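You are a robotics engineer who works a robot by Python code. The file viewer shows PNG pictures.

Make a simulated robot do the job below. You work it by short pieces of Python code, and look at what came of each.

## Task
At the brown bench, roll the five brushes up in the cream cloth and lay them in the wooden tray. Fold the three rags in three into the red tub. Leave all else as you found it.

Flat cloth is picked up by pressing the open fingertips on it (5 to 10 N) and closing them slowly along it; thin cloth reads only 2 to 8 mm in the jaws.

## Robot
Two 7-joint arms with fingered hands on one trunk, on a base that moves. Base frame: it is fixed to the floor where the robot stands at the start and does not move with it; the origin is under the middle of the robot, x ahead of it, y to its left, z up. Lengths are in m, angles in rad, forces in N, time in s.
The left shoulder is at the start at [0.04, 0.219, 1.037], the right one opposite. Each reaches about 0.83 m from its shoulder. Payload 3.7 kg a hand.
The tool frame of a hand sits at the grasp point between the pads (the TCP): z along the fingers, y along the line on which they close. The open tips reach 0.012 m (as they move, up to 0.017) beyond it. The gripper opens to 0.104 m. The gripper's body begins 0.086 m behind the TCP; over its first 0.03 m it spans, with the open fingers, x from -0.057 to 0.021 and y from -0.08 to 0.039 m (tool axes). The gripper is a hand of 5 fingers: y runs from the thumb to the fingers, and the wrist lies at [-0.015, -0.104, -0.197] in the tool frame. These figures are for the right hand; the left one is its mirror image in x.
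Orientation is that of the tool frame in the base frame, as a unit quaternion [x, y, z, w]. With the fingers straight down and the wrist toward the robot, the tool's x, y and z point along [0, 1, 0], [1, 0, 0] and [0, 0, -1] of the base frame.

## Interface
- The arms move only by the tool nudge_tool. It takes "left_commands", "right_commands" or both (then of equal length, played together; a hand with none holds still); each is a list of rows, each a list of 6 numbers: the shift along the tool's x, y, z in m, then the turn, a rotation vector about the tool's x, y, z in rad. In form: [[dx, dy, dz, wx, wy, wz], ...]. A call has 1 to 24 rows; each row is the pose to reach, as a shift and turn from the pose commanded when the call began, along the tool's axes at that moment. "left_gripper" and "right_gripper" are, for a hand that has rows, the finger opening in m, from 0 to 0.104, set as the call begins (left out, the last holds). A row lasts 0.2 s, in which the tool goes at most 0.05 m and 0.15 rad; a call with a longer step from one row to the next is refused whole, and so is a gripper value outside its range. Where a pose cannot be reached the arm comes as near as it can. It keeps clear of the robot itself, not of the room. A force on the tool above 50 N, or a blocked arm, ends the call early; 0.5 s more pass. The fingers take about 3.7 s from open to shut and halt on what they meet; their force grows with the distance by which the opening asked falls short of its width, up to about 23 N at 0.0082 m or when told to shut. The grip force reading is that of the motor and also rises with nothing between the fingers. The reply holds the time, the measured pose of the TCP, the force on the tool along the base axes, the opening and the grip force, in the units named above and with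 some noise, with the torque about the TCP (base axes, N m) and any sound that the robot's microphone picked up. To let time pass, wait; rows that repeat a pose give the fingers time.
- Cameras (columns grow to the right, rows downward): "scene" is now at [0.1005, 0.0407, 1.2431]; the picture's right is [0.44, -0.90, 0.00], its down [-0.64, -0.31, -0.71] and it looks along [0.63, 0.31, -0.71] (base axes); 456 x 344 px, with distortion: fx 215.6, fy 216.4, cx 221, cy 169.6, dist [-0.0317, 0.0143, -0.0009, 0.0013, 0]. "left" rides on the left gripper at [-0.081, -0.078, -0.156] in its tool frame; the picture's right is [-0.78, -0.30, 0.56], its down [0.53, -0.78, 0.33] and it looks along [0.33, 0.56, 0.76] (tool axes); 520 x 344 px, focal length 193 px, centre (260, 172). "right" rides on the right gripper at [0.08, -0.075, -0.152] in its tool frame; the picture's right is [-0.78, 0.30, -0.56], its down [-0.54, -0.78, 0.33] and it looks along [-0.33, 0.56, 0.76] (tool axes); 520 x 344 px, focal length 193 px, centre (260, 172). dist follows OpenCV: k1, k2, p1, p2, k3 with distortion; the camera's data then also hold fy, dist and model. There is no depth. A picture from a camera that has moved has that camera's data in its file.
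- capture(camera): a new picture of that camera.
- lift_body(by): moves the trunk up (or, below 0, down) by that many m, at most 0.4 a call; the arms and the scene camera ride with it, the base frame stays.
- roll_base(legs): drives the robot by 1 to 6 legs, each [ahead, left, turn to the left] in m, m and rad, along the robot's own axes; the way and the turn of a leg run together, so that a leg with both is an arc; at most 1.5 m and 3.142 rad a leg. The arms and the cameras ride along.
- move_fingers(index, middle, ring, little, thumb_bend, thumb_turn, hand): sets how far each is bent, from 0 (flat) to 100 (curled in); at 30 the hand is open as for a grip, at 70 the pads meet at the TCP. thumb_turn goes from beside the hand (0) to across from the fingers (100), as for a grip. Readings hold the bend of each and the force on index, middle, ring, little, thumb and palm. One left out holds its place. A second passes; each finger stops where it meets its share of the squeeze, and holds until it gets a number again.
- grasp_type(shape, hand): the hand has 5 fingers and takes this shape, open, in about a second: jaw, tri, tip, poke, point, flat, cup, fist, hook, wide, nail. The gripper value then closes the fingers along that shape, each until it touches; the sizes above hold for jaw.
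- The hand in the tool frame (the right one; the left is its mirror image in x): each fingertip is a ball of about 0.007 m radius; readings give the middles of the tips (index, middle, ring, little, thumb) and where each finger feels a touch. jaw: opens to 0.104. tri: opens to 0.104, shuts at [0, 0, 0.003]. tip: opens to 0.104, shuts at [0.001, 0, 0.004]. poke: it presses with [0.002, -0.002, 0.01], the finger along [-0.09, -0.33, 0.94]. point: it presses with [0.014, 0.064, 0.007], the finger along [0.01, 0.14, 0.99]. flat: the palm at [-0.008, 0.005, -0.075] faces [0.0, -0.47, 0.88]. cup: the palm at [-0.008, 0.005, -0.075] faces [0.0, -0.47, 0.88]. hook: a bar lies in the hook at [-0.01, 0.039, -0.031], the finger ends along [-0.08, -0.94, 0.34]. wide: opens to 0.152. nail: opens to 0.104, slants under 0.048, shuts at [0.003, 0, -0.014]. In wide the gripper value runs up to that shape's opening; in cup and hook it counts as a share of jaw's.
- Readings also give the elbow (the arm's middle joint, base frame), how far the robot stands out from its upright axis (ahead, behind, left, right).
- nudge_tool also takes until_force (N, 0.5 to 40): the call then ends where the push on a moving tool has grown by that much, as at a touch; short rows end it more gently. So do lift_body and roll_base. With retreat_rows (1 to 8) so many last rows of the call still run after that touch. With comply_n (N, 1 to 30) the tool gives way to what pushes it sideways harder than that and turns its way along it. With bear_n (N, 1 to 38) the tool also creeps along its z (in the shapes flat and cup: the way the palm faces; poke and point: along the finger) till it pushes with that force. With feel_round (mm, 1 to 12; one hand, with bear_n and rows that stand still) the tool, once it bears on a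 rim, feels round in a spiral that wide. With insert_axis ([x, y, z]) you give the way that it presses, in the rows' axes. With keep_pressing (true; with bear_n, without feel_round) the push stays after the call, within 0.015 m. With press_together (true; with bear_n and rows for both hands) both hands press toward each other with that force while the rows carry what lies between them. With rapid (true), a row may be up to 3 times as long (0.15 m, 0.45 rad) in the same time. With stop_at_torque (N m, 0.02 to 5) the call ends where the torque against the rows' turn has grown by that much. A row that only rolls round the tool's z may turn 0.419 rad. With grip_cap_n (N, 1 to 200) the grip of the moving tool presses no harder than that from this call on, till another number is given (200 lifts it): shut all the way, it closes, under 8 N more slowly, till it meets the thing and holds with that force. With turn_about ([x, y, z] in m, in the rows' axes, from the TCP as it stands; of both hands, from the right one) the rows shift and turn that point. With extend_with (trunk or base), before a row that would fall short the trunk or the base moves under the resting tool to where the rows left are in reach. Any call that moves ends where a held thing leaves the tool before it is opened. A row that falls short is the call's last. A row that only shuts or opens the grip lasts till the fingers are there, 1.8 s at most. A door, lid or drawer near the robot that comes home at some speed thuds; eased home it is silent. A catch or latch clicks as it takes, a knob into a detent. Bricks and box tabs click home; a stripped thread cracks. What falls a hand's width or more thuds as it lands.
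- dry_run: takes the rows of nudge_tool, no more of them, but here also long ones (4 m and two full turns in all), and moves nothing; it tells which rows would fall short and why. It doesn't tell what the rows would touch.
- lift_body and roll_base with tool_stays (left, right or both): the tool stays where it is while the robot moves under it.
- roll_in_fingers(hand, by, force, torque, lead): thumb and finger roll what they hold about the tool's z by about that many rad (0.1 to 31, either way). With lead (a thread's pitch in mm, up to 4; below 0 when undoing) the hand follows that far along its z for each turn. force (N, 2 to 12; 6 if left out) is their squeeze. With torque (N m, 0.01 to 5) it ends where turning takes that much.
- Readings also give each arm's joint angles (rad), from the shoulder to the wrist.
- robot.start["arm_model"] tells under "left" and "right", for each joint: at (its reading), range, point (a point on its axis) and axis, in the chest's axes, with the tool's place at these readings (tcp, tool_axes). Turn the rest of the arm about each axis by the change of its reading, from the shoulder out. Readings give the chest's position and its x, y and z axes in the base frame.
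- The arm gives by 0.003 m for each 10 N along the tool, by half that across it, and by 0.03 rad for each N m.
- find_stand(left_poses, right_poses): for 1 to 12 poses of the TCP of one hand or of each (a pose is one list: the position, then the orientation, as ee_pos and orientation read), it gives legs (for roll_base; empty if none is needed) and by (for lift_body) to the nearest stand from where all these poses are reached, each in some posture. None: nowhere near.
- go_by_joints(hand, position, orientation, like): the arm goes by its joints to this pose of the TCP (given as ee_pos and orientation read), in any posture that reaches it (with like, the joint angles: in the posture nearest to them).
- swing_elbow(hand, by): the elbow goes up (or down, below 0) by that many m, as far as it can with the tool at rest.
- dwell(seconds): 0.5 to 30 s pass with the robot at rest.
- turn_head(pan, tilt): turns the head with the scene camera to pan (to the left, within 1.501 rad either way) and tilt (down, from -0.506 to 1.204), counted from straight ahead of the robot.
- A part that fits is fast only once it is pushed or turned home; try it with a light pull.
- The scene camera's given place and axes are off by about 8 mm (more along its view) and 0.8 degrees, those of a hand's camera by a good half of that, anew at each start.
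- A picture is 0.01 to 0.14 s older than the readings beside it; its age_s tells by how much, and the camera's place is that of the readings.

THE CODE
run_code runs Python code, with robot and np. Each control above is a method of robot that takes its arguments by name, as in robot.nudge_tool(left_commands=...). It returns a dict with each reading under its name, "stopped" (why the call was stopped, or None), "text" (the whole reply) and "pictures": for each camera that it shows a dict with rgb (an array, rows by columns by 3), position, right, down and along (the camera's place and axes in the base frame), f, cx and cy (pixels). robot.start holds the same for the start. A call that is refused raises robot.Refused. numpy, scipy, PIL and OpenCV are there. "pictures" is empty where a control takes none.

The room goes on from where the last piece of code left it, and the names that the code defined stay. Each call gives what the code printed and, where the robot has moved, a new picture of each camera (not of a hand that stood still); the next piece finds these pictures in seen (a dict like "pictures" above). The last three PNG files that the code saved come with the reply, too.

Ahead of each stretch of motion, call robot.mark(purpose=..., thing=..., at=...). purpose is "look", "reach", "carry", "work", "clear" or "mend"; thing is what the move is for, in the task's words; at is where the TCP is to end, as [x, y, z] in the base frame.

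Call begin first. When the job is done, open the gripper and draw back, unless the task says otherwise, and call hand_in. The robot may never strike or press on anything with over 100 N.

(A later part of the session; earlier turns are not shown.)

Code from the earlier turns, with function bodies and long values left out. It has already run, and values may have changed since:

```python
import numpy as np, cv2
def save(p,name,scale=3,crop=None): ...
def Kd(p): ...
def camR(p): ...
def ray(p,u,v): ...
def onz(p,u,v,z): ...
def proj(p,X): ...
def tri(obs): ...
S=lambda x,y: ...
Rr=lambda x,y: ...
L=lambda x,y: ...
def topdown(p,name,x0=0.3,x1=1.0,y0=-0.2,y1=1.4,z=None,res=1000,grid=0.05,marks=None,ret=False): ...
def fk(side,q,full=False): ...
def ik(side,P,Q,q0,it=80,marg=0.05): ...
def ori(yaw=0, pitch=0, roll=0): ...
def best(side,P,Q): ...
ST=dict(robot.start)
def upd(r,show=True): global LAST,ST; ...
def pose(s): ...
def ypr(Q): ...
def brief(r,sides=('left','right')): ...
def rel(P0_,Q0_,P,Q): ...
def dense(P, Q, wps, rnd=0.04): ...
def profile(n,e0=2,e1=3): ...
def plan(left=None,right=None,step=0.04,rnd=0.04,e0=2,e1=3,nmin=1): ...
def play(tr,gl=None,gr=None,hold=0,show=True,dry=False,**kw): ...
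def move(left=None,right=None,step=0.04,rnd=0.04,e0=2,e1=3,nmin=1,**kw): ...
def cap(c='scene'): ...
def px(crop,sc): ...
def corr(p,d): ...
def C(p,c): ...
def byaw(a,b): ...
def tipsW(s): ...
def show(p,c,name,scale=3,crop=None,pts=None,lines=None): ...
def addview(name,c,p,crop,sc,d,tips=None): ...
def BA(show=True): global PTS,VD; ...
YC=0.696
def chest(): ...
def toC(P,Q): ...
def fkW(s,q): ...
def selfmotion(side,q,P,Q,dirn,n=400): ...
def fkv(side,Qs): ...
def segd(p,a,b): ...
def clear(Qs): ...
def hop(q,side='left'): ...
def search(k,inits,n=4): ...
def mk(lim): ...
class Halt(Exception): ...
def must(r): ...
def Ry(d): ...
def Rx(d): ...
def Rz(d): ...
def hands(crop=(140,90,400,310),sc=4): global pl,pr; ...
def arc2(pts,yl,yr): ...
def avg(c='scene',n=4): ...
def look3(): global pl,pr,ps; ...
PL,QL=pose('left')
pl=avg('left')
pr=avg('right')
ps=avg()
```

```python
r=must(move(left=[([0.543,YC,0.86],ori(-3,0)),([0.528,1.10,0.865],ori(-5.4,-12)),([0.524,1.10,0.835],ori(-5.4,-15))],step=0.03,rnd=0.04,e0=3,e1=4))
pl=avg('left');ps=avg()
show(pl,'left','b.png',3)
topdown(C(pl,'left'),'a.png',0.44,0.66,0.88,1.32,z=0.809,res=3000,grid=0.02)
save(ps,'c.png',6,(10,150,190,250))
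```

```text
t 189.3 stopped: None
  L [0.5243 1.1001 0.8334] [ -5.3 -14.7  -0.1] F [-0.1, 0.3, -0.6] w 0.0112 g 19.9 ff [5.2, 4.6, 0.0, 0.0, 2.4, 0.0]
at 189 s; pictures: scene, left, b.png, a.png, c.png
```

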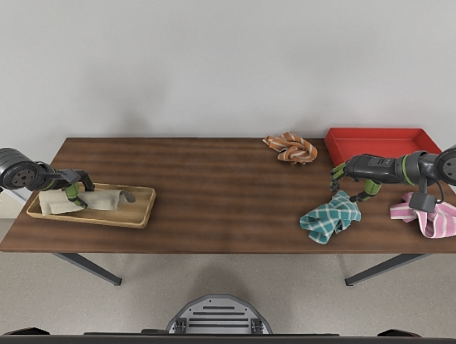

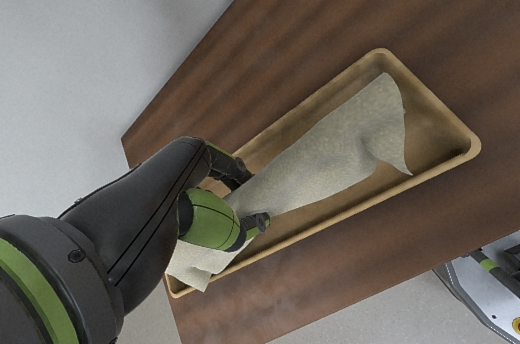

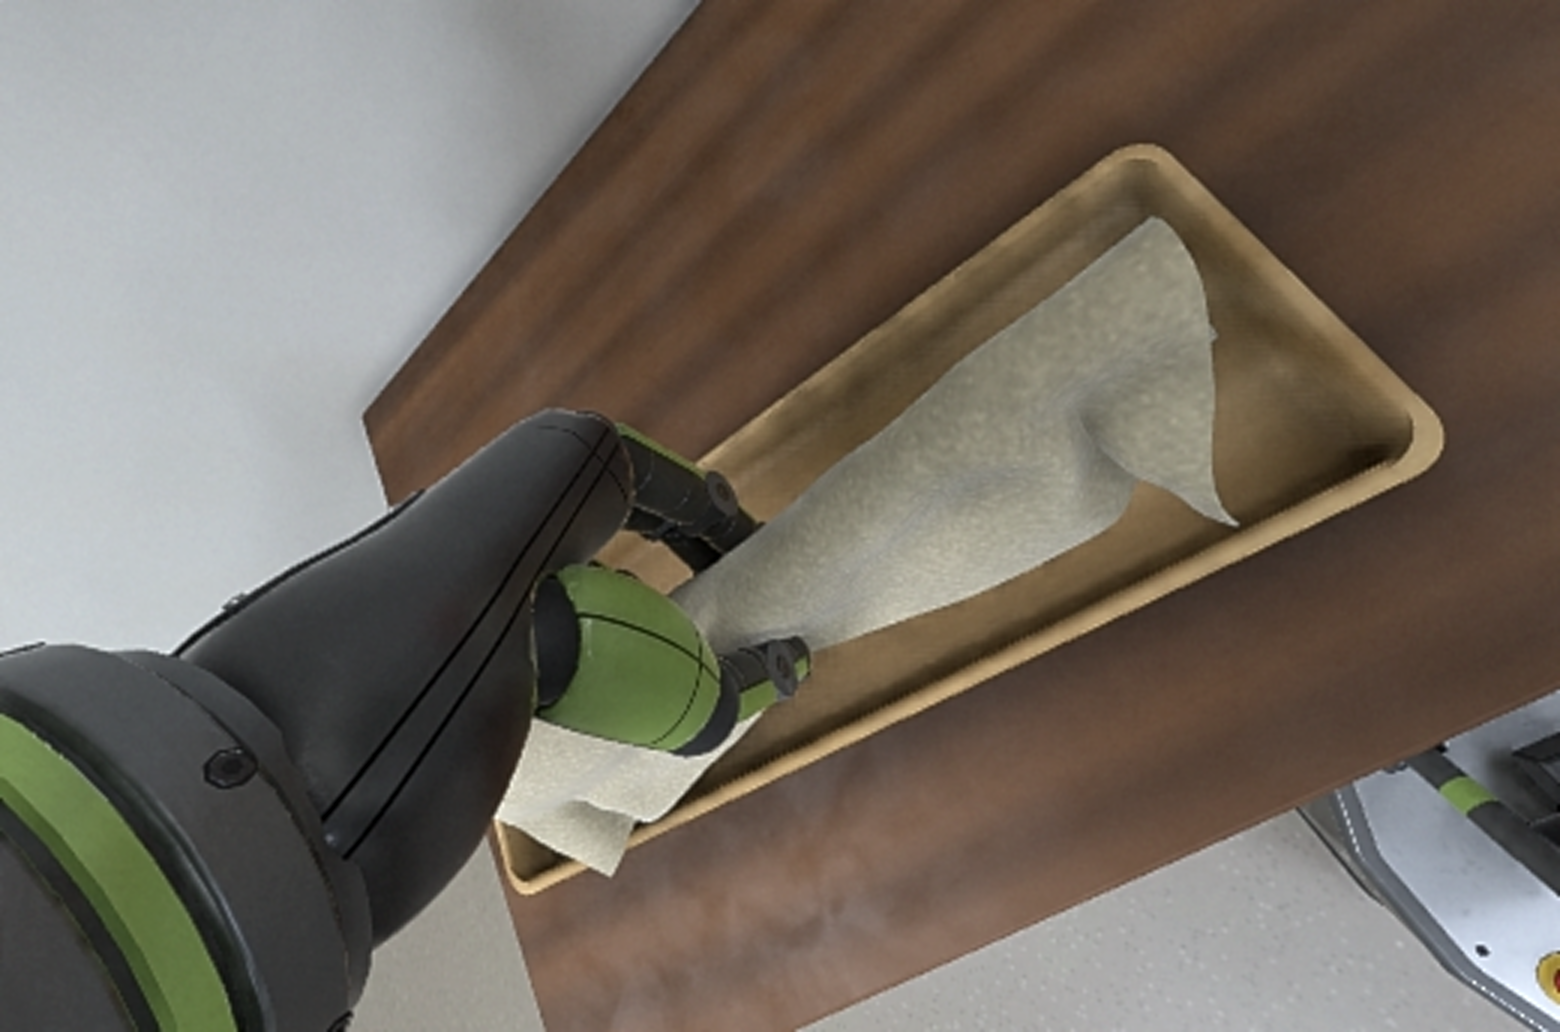

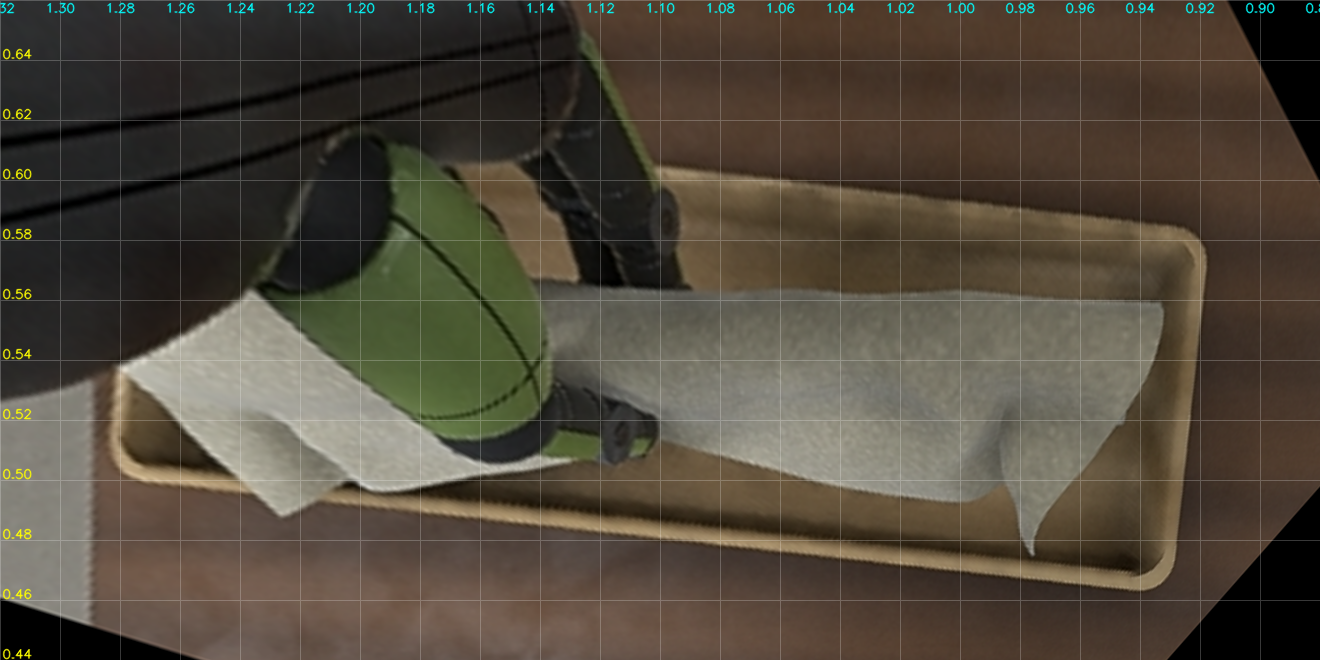

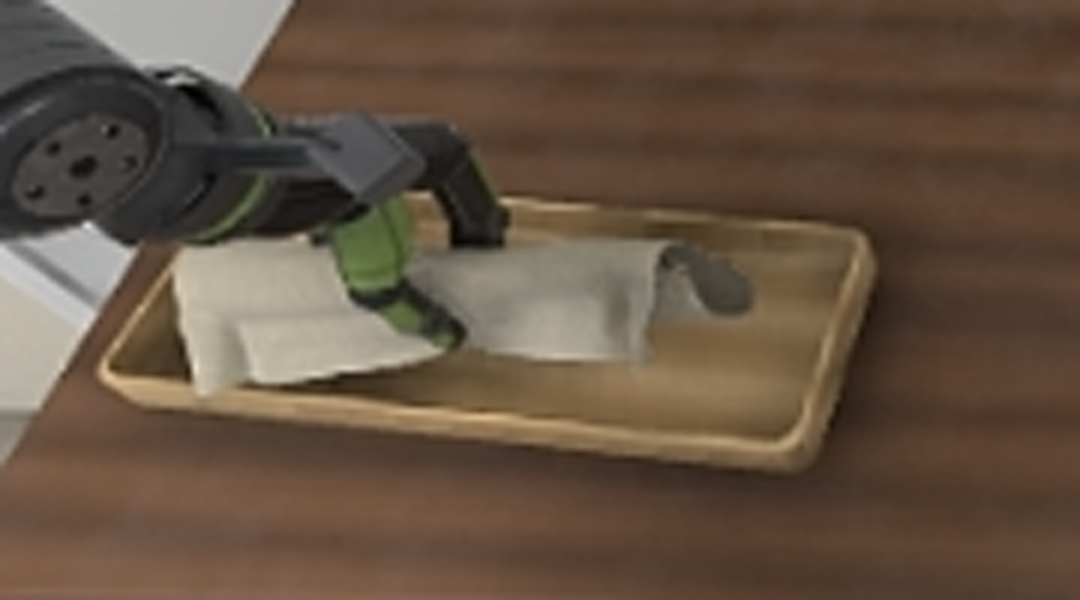

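```python
r=must(move(left=[([0.546,1.10,0.825],ori(-5.4,-12)),([0.546,1.10,0.808],ori(-5.4,-10))],step=0.008,rnd=0.01,e0=1,e1=1,show=False))
r=move(left=[([0.535,1.101,0.803],ori(-5.4,-10)),([0.527,1.102,0.801],ori(-5.4,-10)),([0.526,1.102,0.792],ori(-5.4,-10))],step=0.004,rnd=0.005,e0=0,e1=0,until_force=2.0)
pl=avg('left');ps=avg()
show(pl,'left','b.png',3)
save(ps,'c.png',6,(10,150,190,250))
```

```text
t 192.7 stopped: stopped in row 6 (left hand): the force on the tool changed by as much as was asked; the commanded pose now lies on the row's line, as far along as the tool got
  L [0.529  1.1019 0.8021] [ -5.5 -10.2   0. ] F [-0.2, 0.3, -0.2] w 0.0112 g 20.0 ff [5.1, 4.8, 0.0, 0.0, 2.6, 0.0]
at 193 s; pictures: scene, left, b.png, c.png
```

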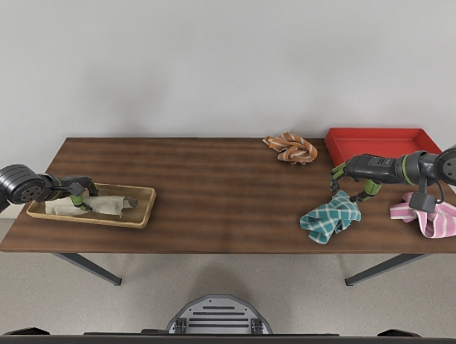

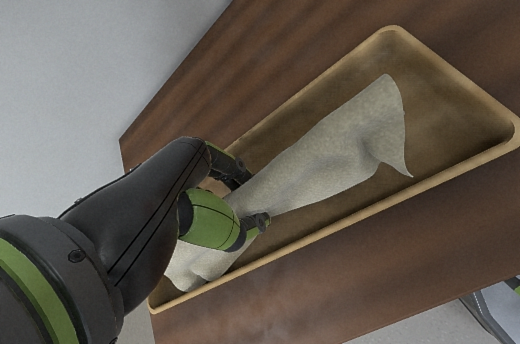

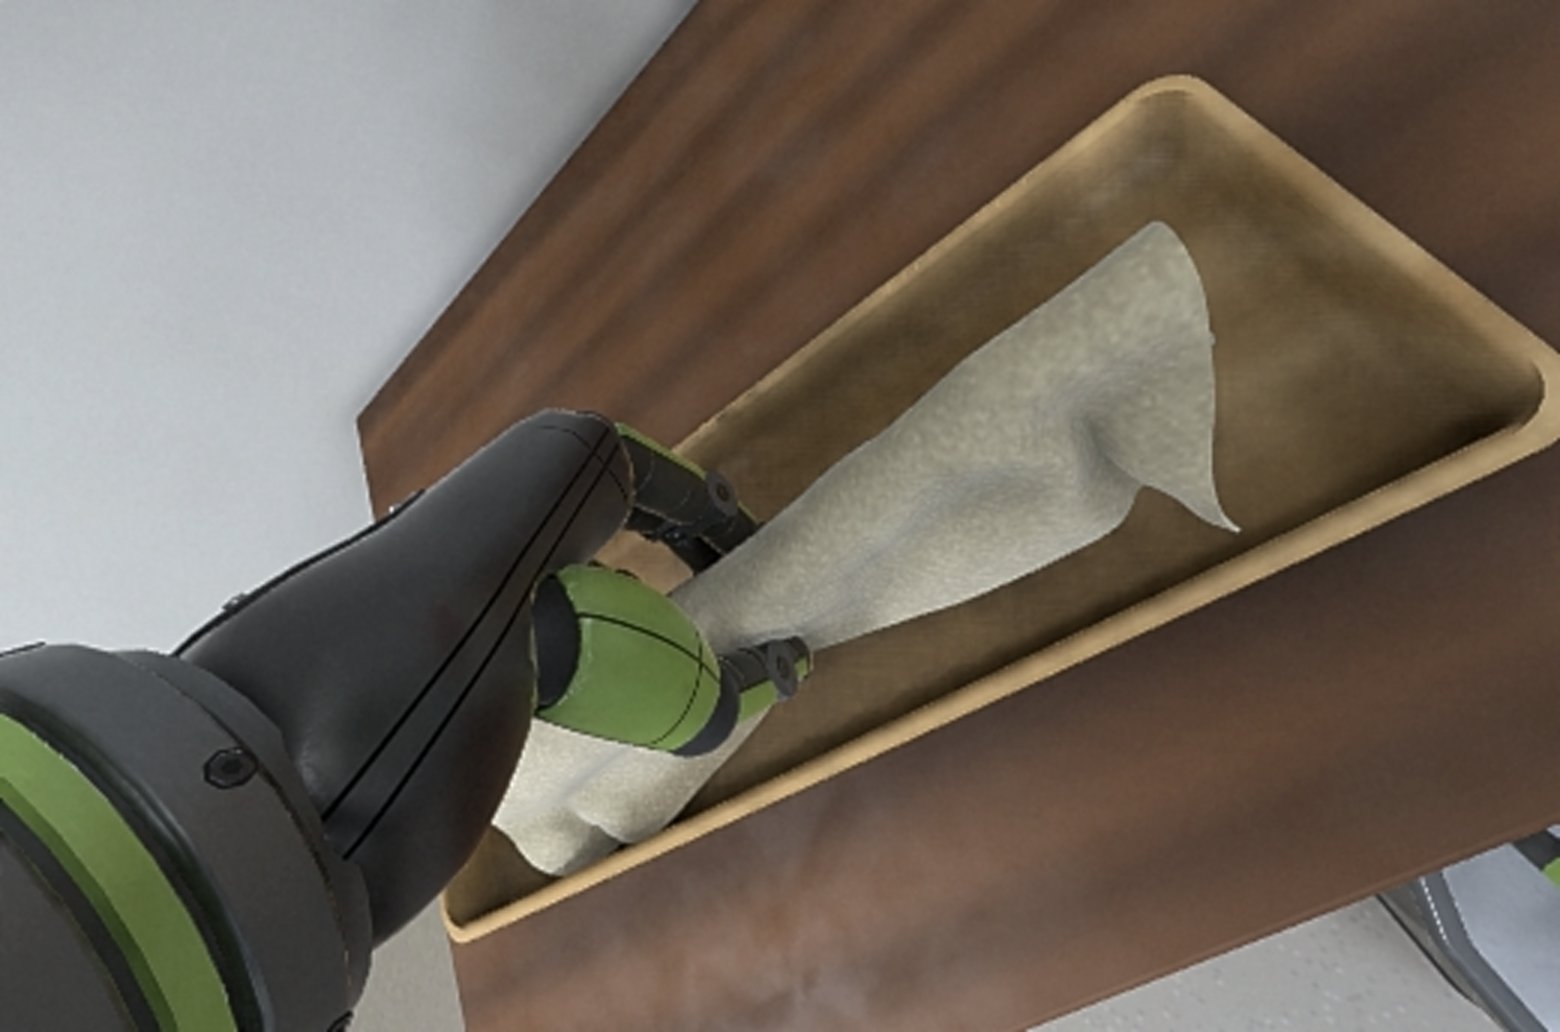

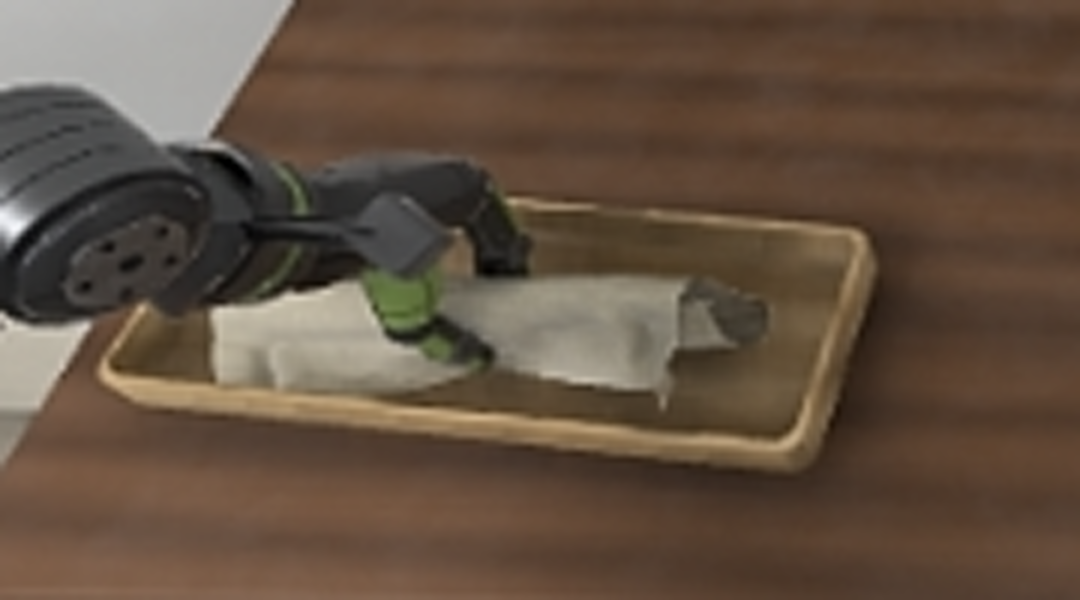

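```python
robot.mark(purpose='clear',thing='rolled brushes',at=[0.54,1.09,0.88])
PL,QL=pose('left')
rows=[(PL+[0.014*f,-0.0013*f,0.0008*f],ori(-5.4,-10+7*f)) for f in np.linspace(1/7,1,7)]
r=must(play({'left':rows},gl=0.052))
r=must(move(left=[([0.543,1.10,0.825],ori(-5.4,-2))],step=0.005,e0=0,e1=0,gl=0.074,show=False))
r=must(move(left=[([0.543,1.10,0.87],ori(-5.4,0)),([0.54,1.0,0.92],ori(-15,0))],step=0.035,e0=1))
pl=avg('left');ps=avg()
show(pl,'left','b.png',3)
save(ps,'c.png',6,(10,150,190,250))
```

```text
t 194.6 stopped: None
  L [0.5425 1.1003 0.8036] [-5.5 -2.6 -0.1] F [-0.3, 0.2, 0.2] w 0.0528 g 0.1 ff [0.0, 0.0, 0.0, 0.0, 0.5, 0.0]
t 198.7 stopped: None
  L [0.5406 0.9999 0.9187] [-14.7   0.1   0.3] F [0.4, -0.1, 0.4] w 0.0746 g 0.0 ff [0.1, 0.0, 0.0, 0.0, 0.0, 0.0]
at 199 s; pictures: scene, left, b.png, c.png
```

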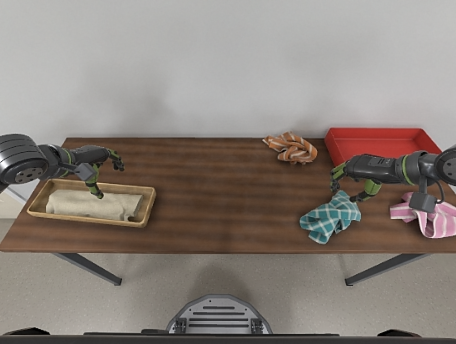

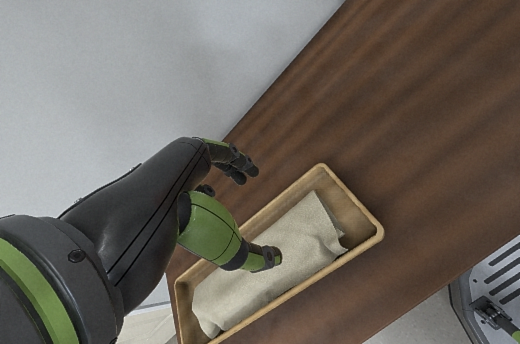

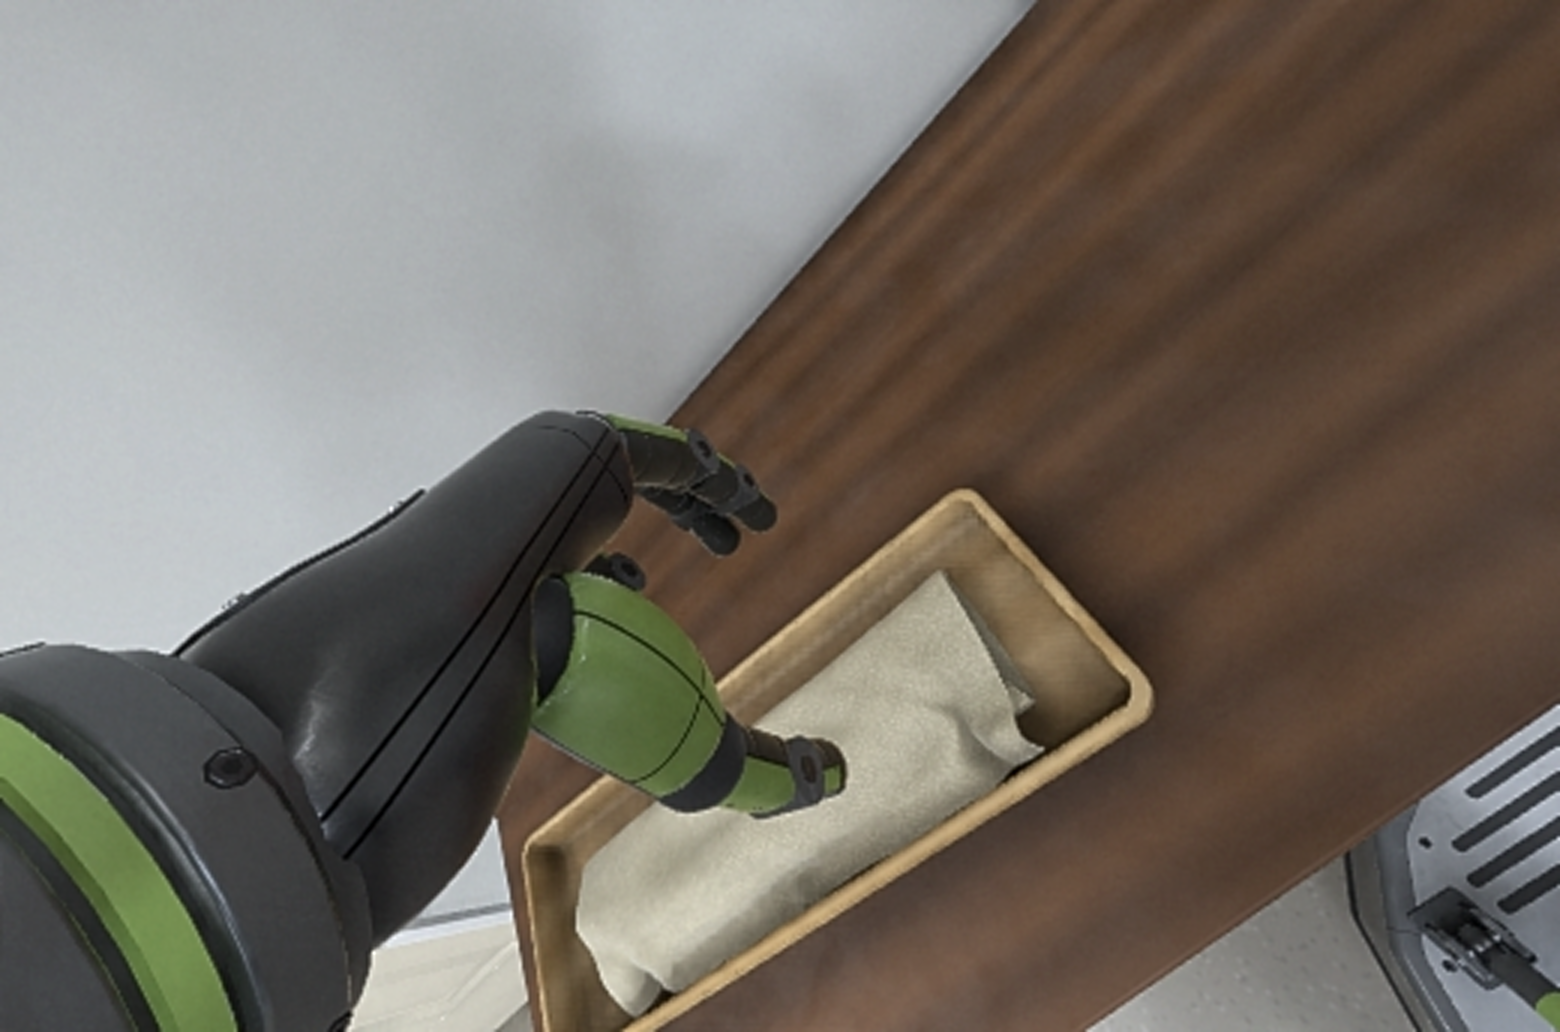

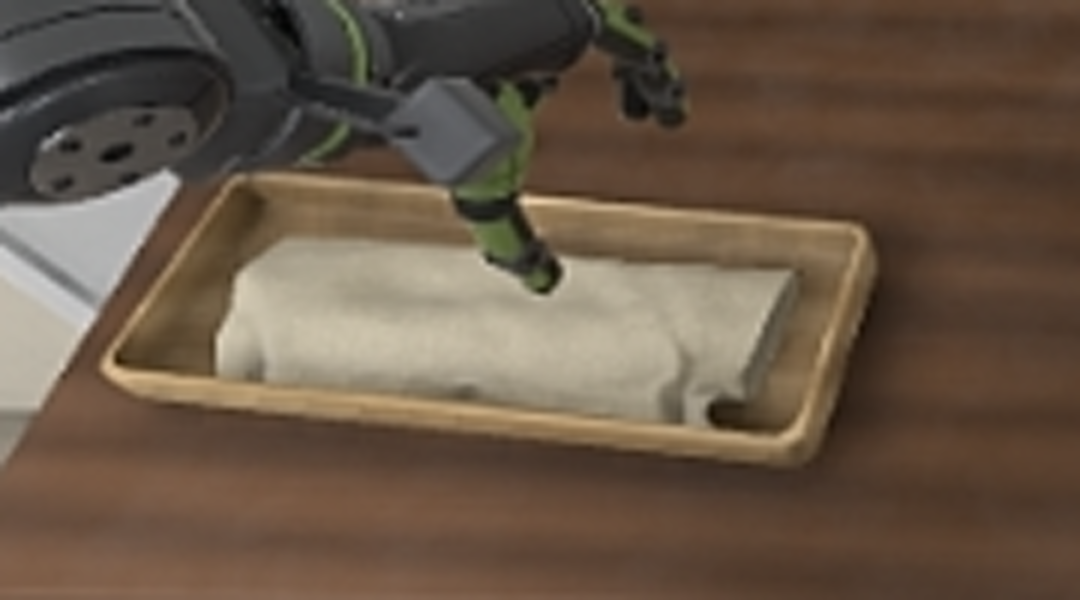

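```python
topdown(C(pl,'left'),'a.png',0.44,0.66,0.88,1.32,z=0.80,res=3000,grid=0.02)
topdown(C(ps,'scene'),'b.png',0.44,0.66,0.88,1.32,z=0.80,res=3000,grid=0.02)
save(avg('scene',8),'c.png',12,(100,180,165,235))
```

```text
at 199 s; pictures: a.png, b.png, c.png
```

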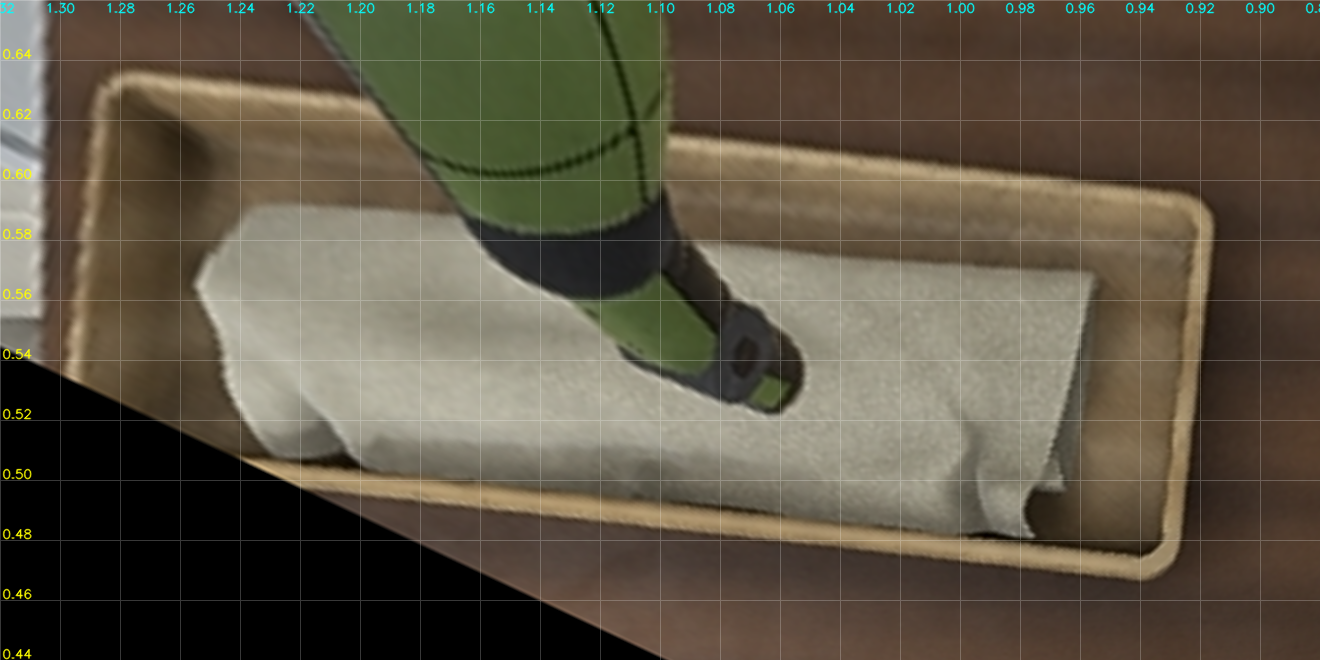

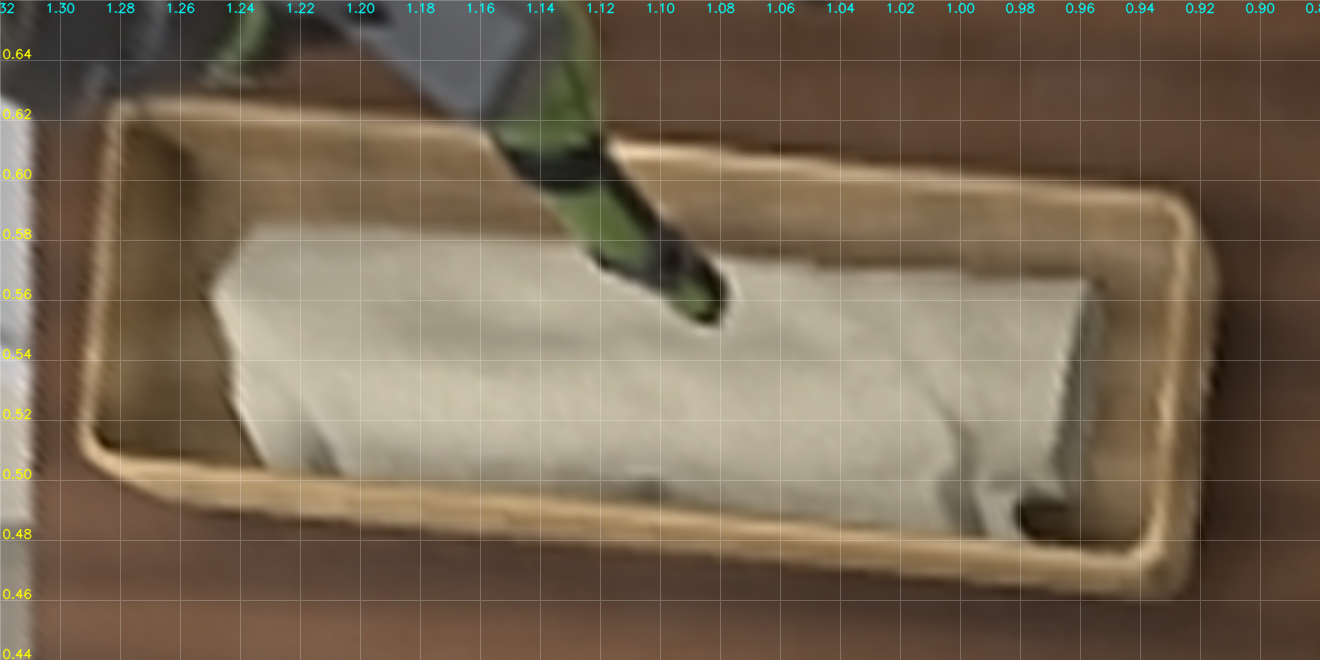

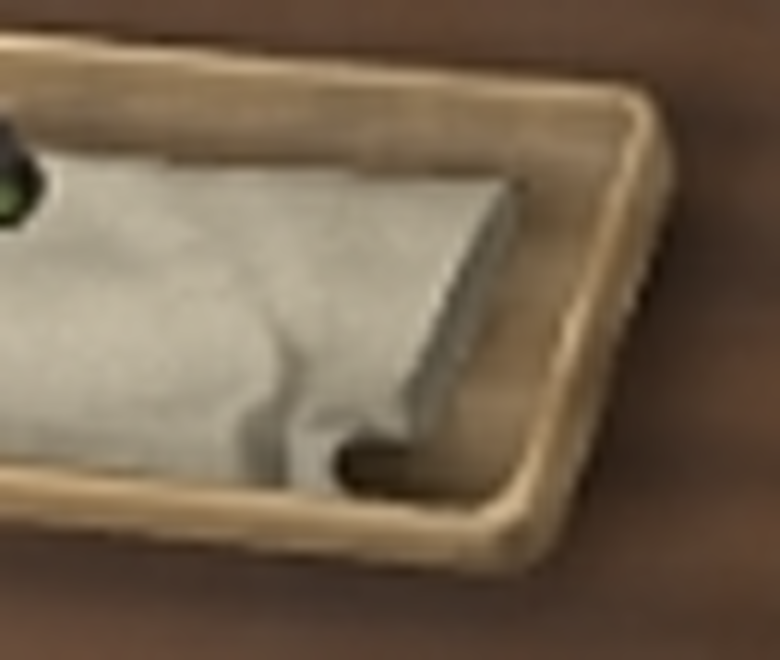

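```python
robot.mark(purpose='mend',thing='rolled brushes',at=[0.51,1.025,0.81])
upd(robot.roll_base(legs=[[0.0,0.33,0]]))
YT=-5.4
def tray(u,v,z): # u across from the inner near wall, v along from the middle
    a=np.radians(YT);return np.array([0.488+u*np.cos(a)-v*np.sin(a),1.104+u*np.sin(a)+v*np.cos(a),z])
r=must(move(left=[(tray(0.024,0.09,0.89),ori(-90+YT)),(tray(0.024,0.085,0.85),ori(-90+YT))],right=[(tray(0.024,-0.10,0.90),ori(90+YT)),(tray(0.024,-0.085,0.85),ori(90+YT))],step=0.04,gl=0.026,gr=0.026))
ps=avg();pl=avg('left');pr=avg('right')
topdown(C(ps,'scene'),'a.png',0.44,0.66,0.88,1.32,z=0.805,res=3000,grid=0.02)
show(pl,'left','b.png',4,(140,30,400,340));show(pr,'right','c.png',4,(120,30,380,340))
```

```text
t 201.4 stopped: None
  L [0.5416 1.3331 0.9187] [-14.7   0.1   0.1] F [0.2, 0.2, 0.2] w 0.0746 g 0.1 ff [0.1, 0.0, 0.0, 0.0, 0.0, 0.0]
  R [0.5006 0.7337 0.9211] [45.  -0.4  0.1] F [0.3, 0.1, 0.2] w 0.0296 g 0.1 ff [0.0, 0.0, 0.1, 0.0, 0.0, 0.1]
t 205.2 stopped: None
  L [0.5203 1.1864 0.8496] [-95.4  -0.2  -0.1] F [0.1, 0.0, 0.2] w 0.0268 g 0.0 ff [0.0, 0.0, 0.0, 0.1, 0.0, 0.0]
  R [0.5049 1.0151 0.8501] [84.5  0.2  0.2] F [0.1, 0.0, 0.4] w 0.0244 g 0.1 ff [0.0, 0.0, 0.1, 0.0, 0.0, 0.0]
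at 205 s; pictures: scene, right, left, a.png, b.png, c.png
```

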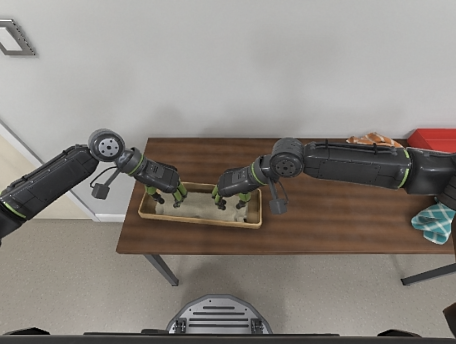

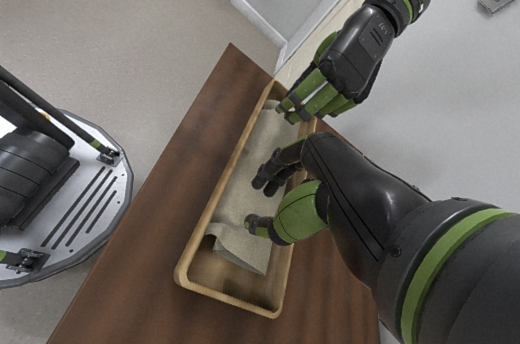

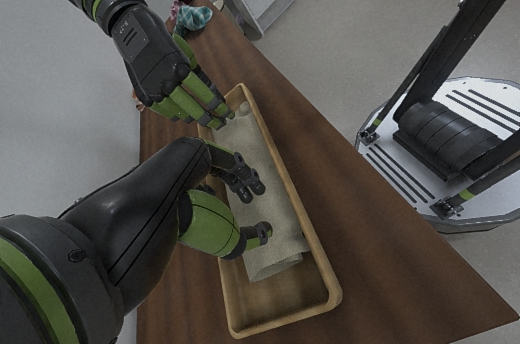

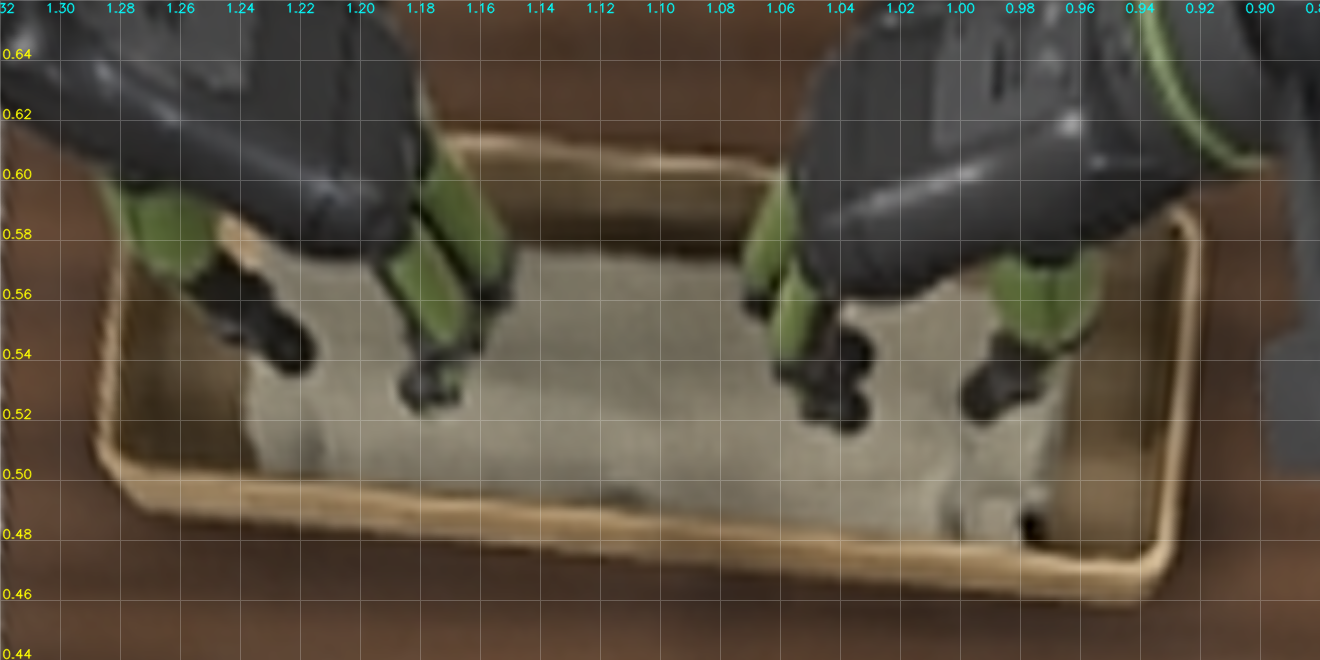

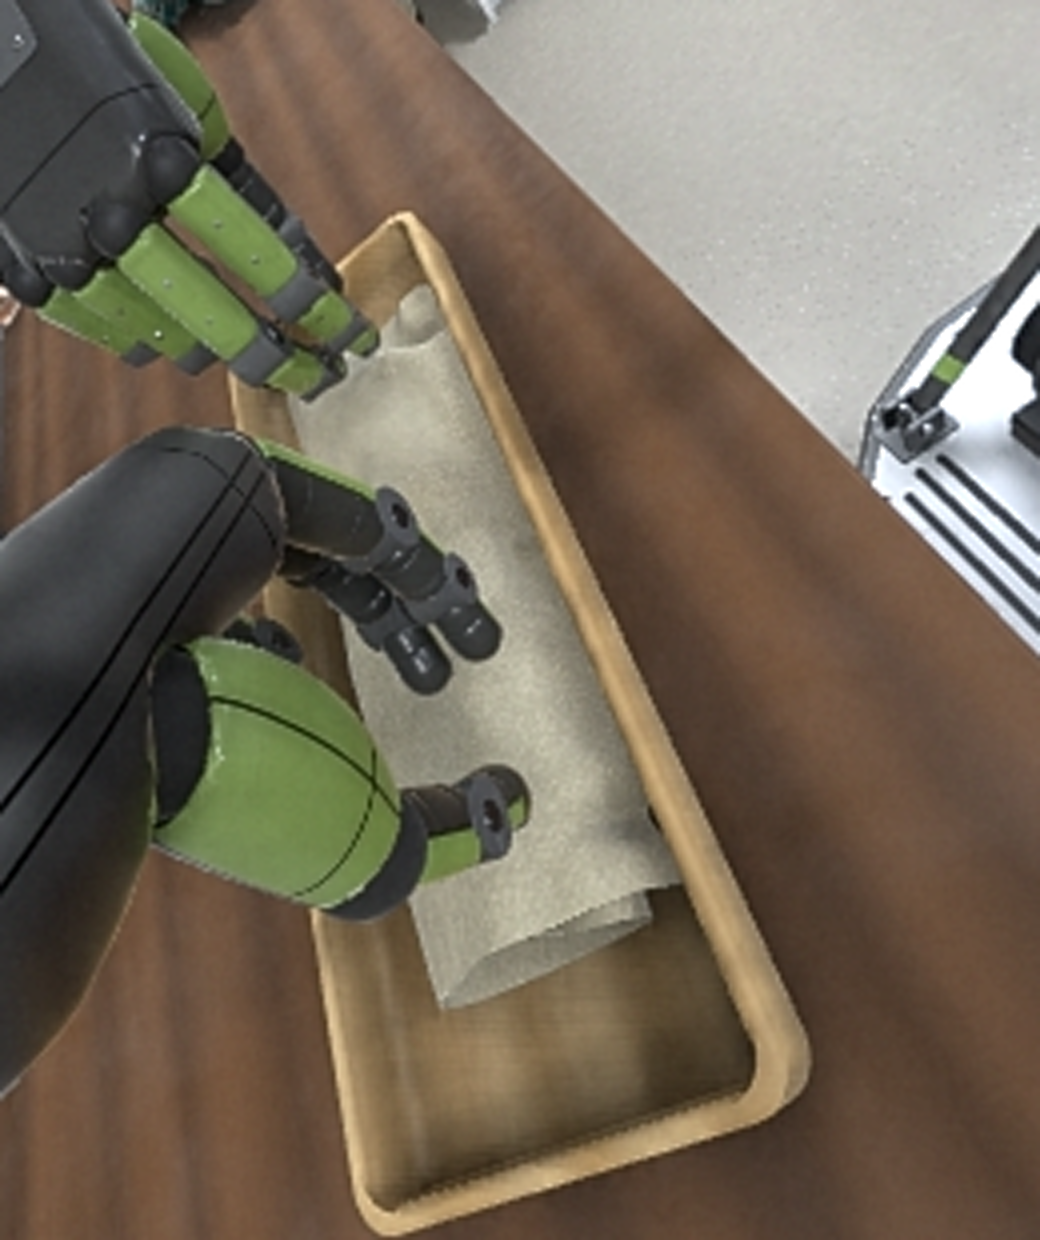

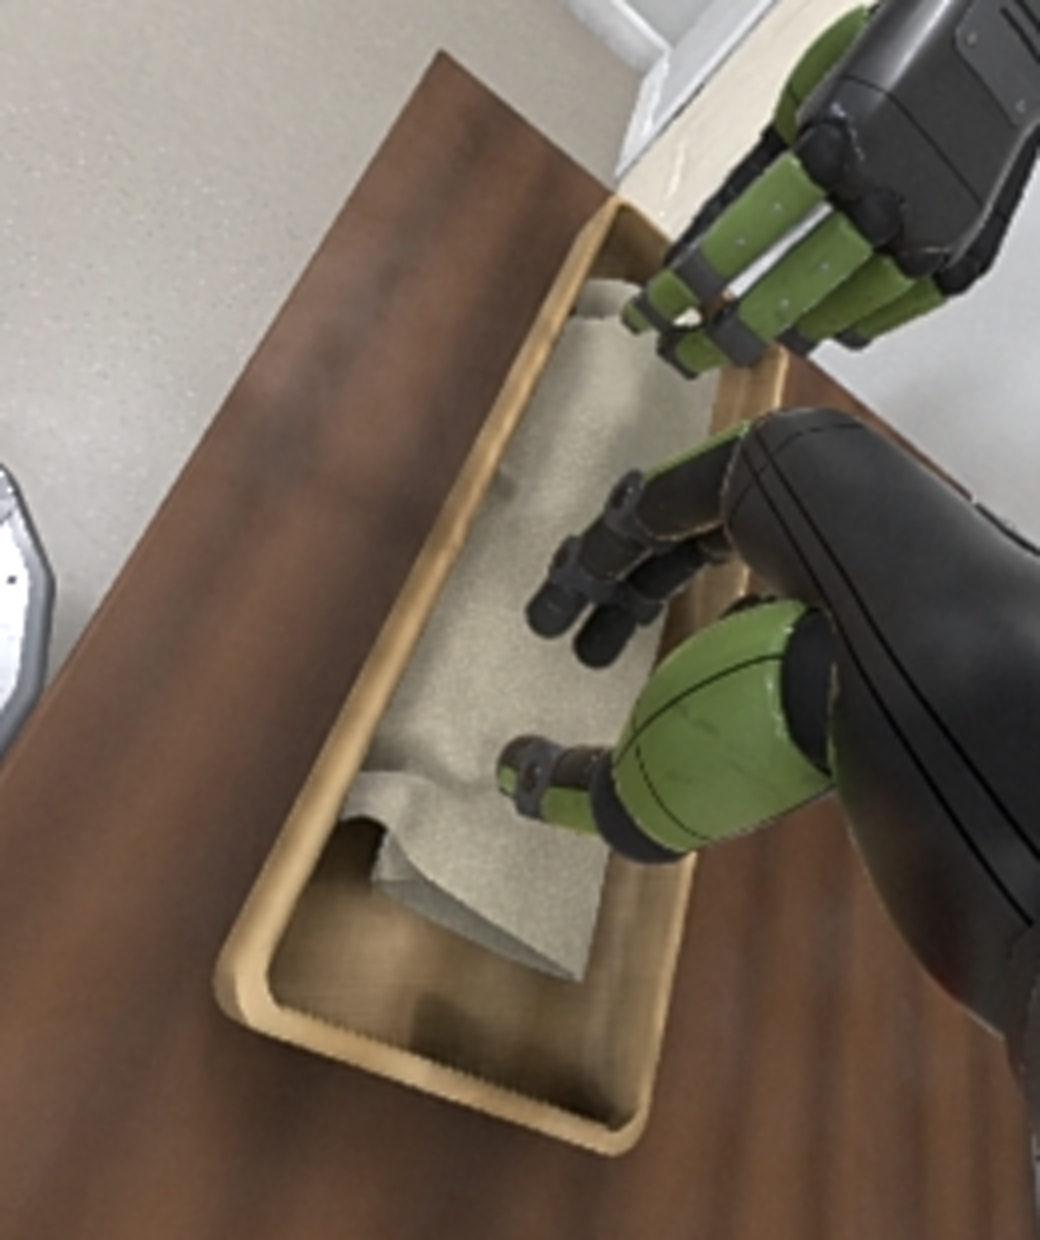

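```python
r=move(left=[(tray(0.026,0.078,0.835),ori(-90+YT)),(tray(0.026,0.078,0.812),ori(-90+YT))],right=[(tray(0.026,-0.075,0.835),ori(90+YT)),(tray(0.026,-0.075,0.812),ori(90+YT))],step=0.005,e0=0,e1=0,until_force=1.2)
r=must(play({'left':[pose('left')],'right':[pose('right')]},hold=4,bear_n=2.5))
pl=avg('left');pr=avg('right')
show(pl,'left','b.png',4,(140,30,400,340));show(pr,'right','c.png',4,(120,30,380,340))
```

```text
t 207.6 stopped: stopped in row 9 (left hand): the force on the tool changed by as much as was asked; the commanded pose now lies on the row's line, as far along as the tool got
  L [0.5215 1.1792 0.8186] [-95.4   0.4   0.3] F [0.3, 0.0, 0.8] w 0.0272 g 0.1 ff [0.0, 0.0, 0.0, 0.0, 0.1, 0.1]
  R [0.5067 1.0273 0.8178] [84.4 -0.3 -0.2] F [0.5, -0.1, 0.3] w 0.0244 g 0.1 ff [0.1, 0.1, 0.0, 0.0, 0.0, 0.0]
t 209.2 stopped: None
  L [0.5211 1.179  0.8185] [-95.4   0.3   0.4] F [0.2, 0.4, 4.1] w 0.0252 g 0.1 ff [0.0, 0.1, 0.1, 0.0, 0.0, 0.0]
  R [0.5066 1.0265 0.8138] [84.4 -0.3 -0.4] F [0.5, -0.2, 0.9] w 0.0244 g 0.1 ff [0.0, 0.0, 0.1, 0.0, 0.0, 0.0]
at 209 s; pictures: scene, right, left, b.png, c.png
```

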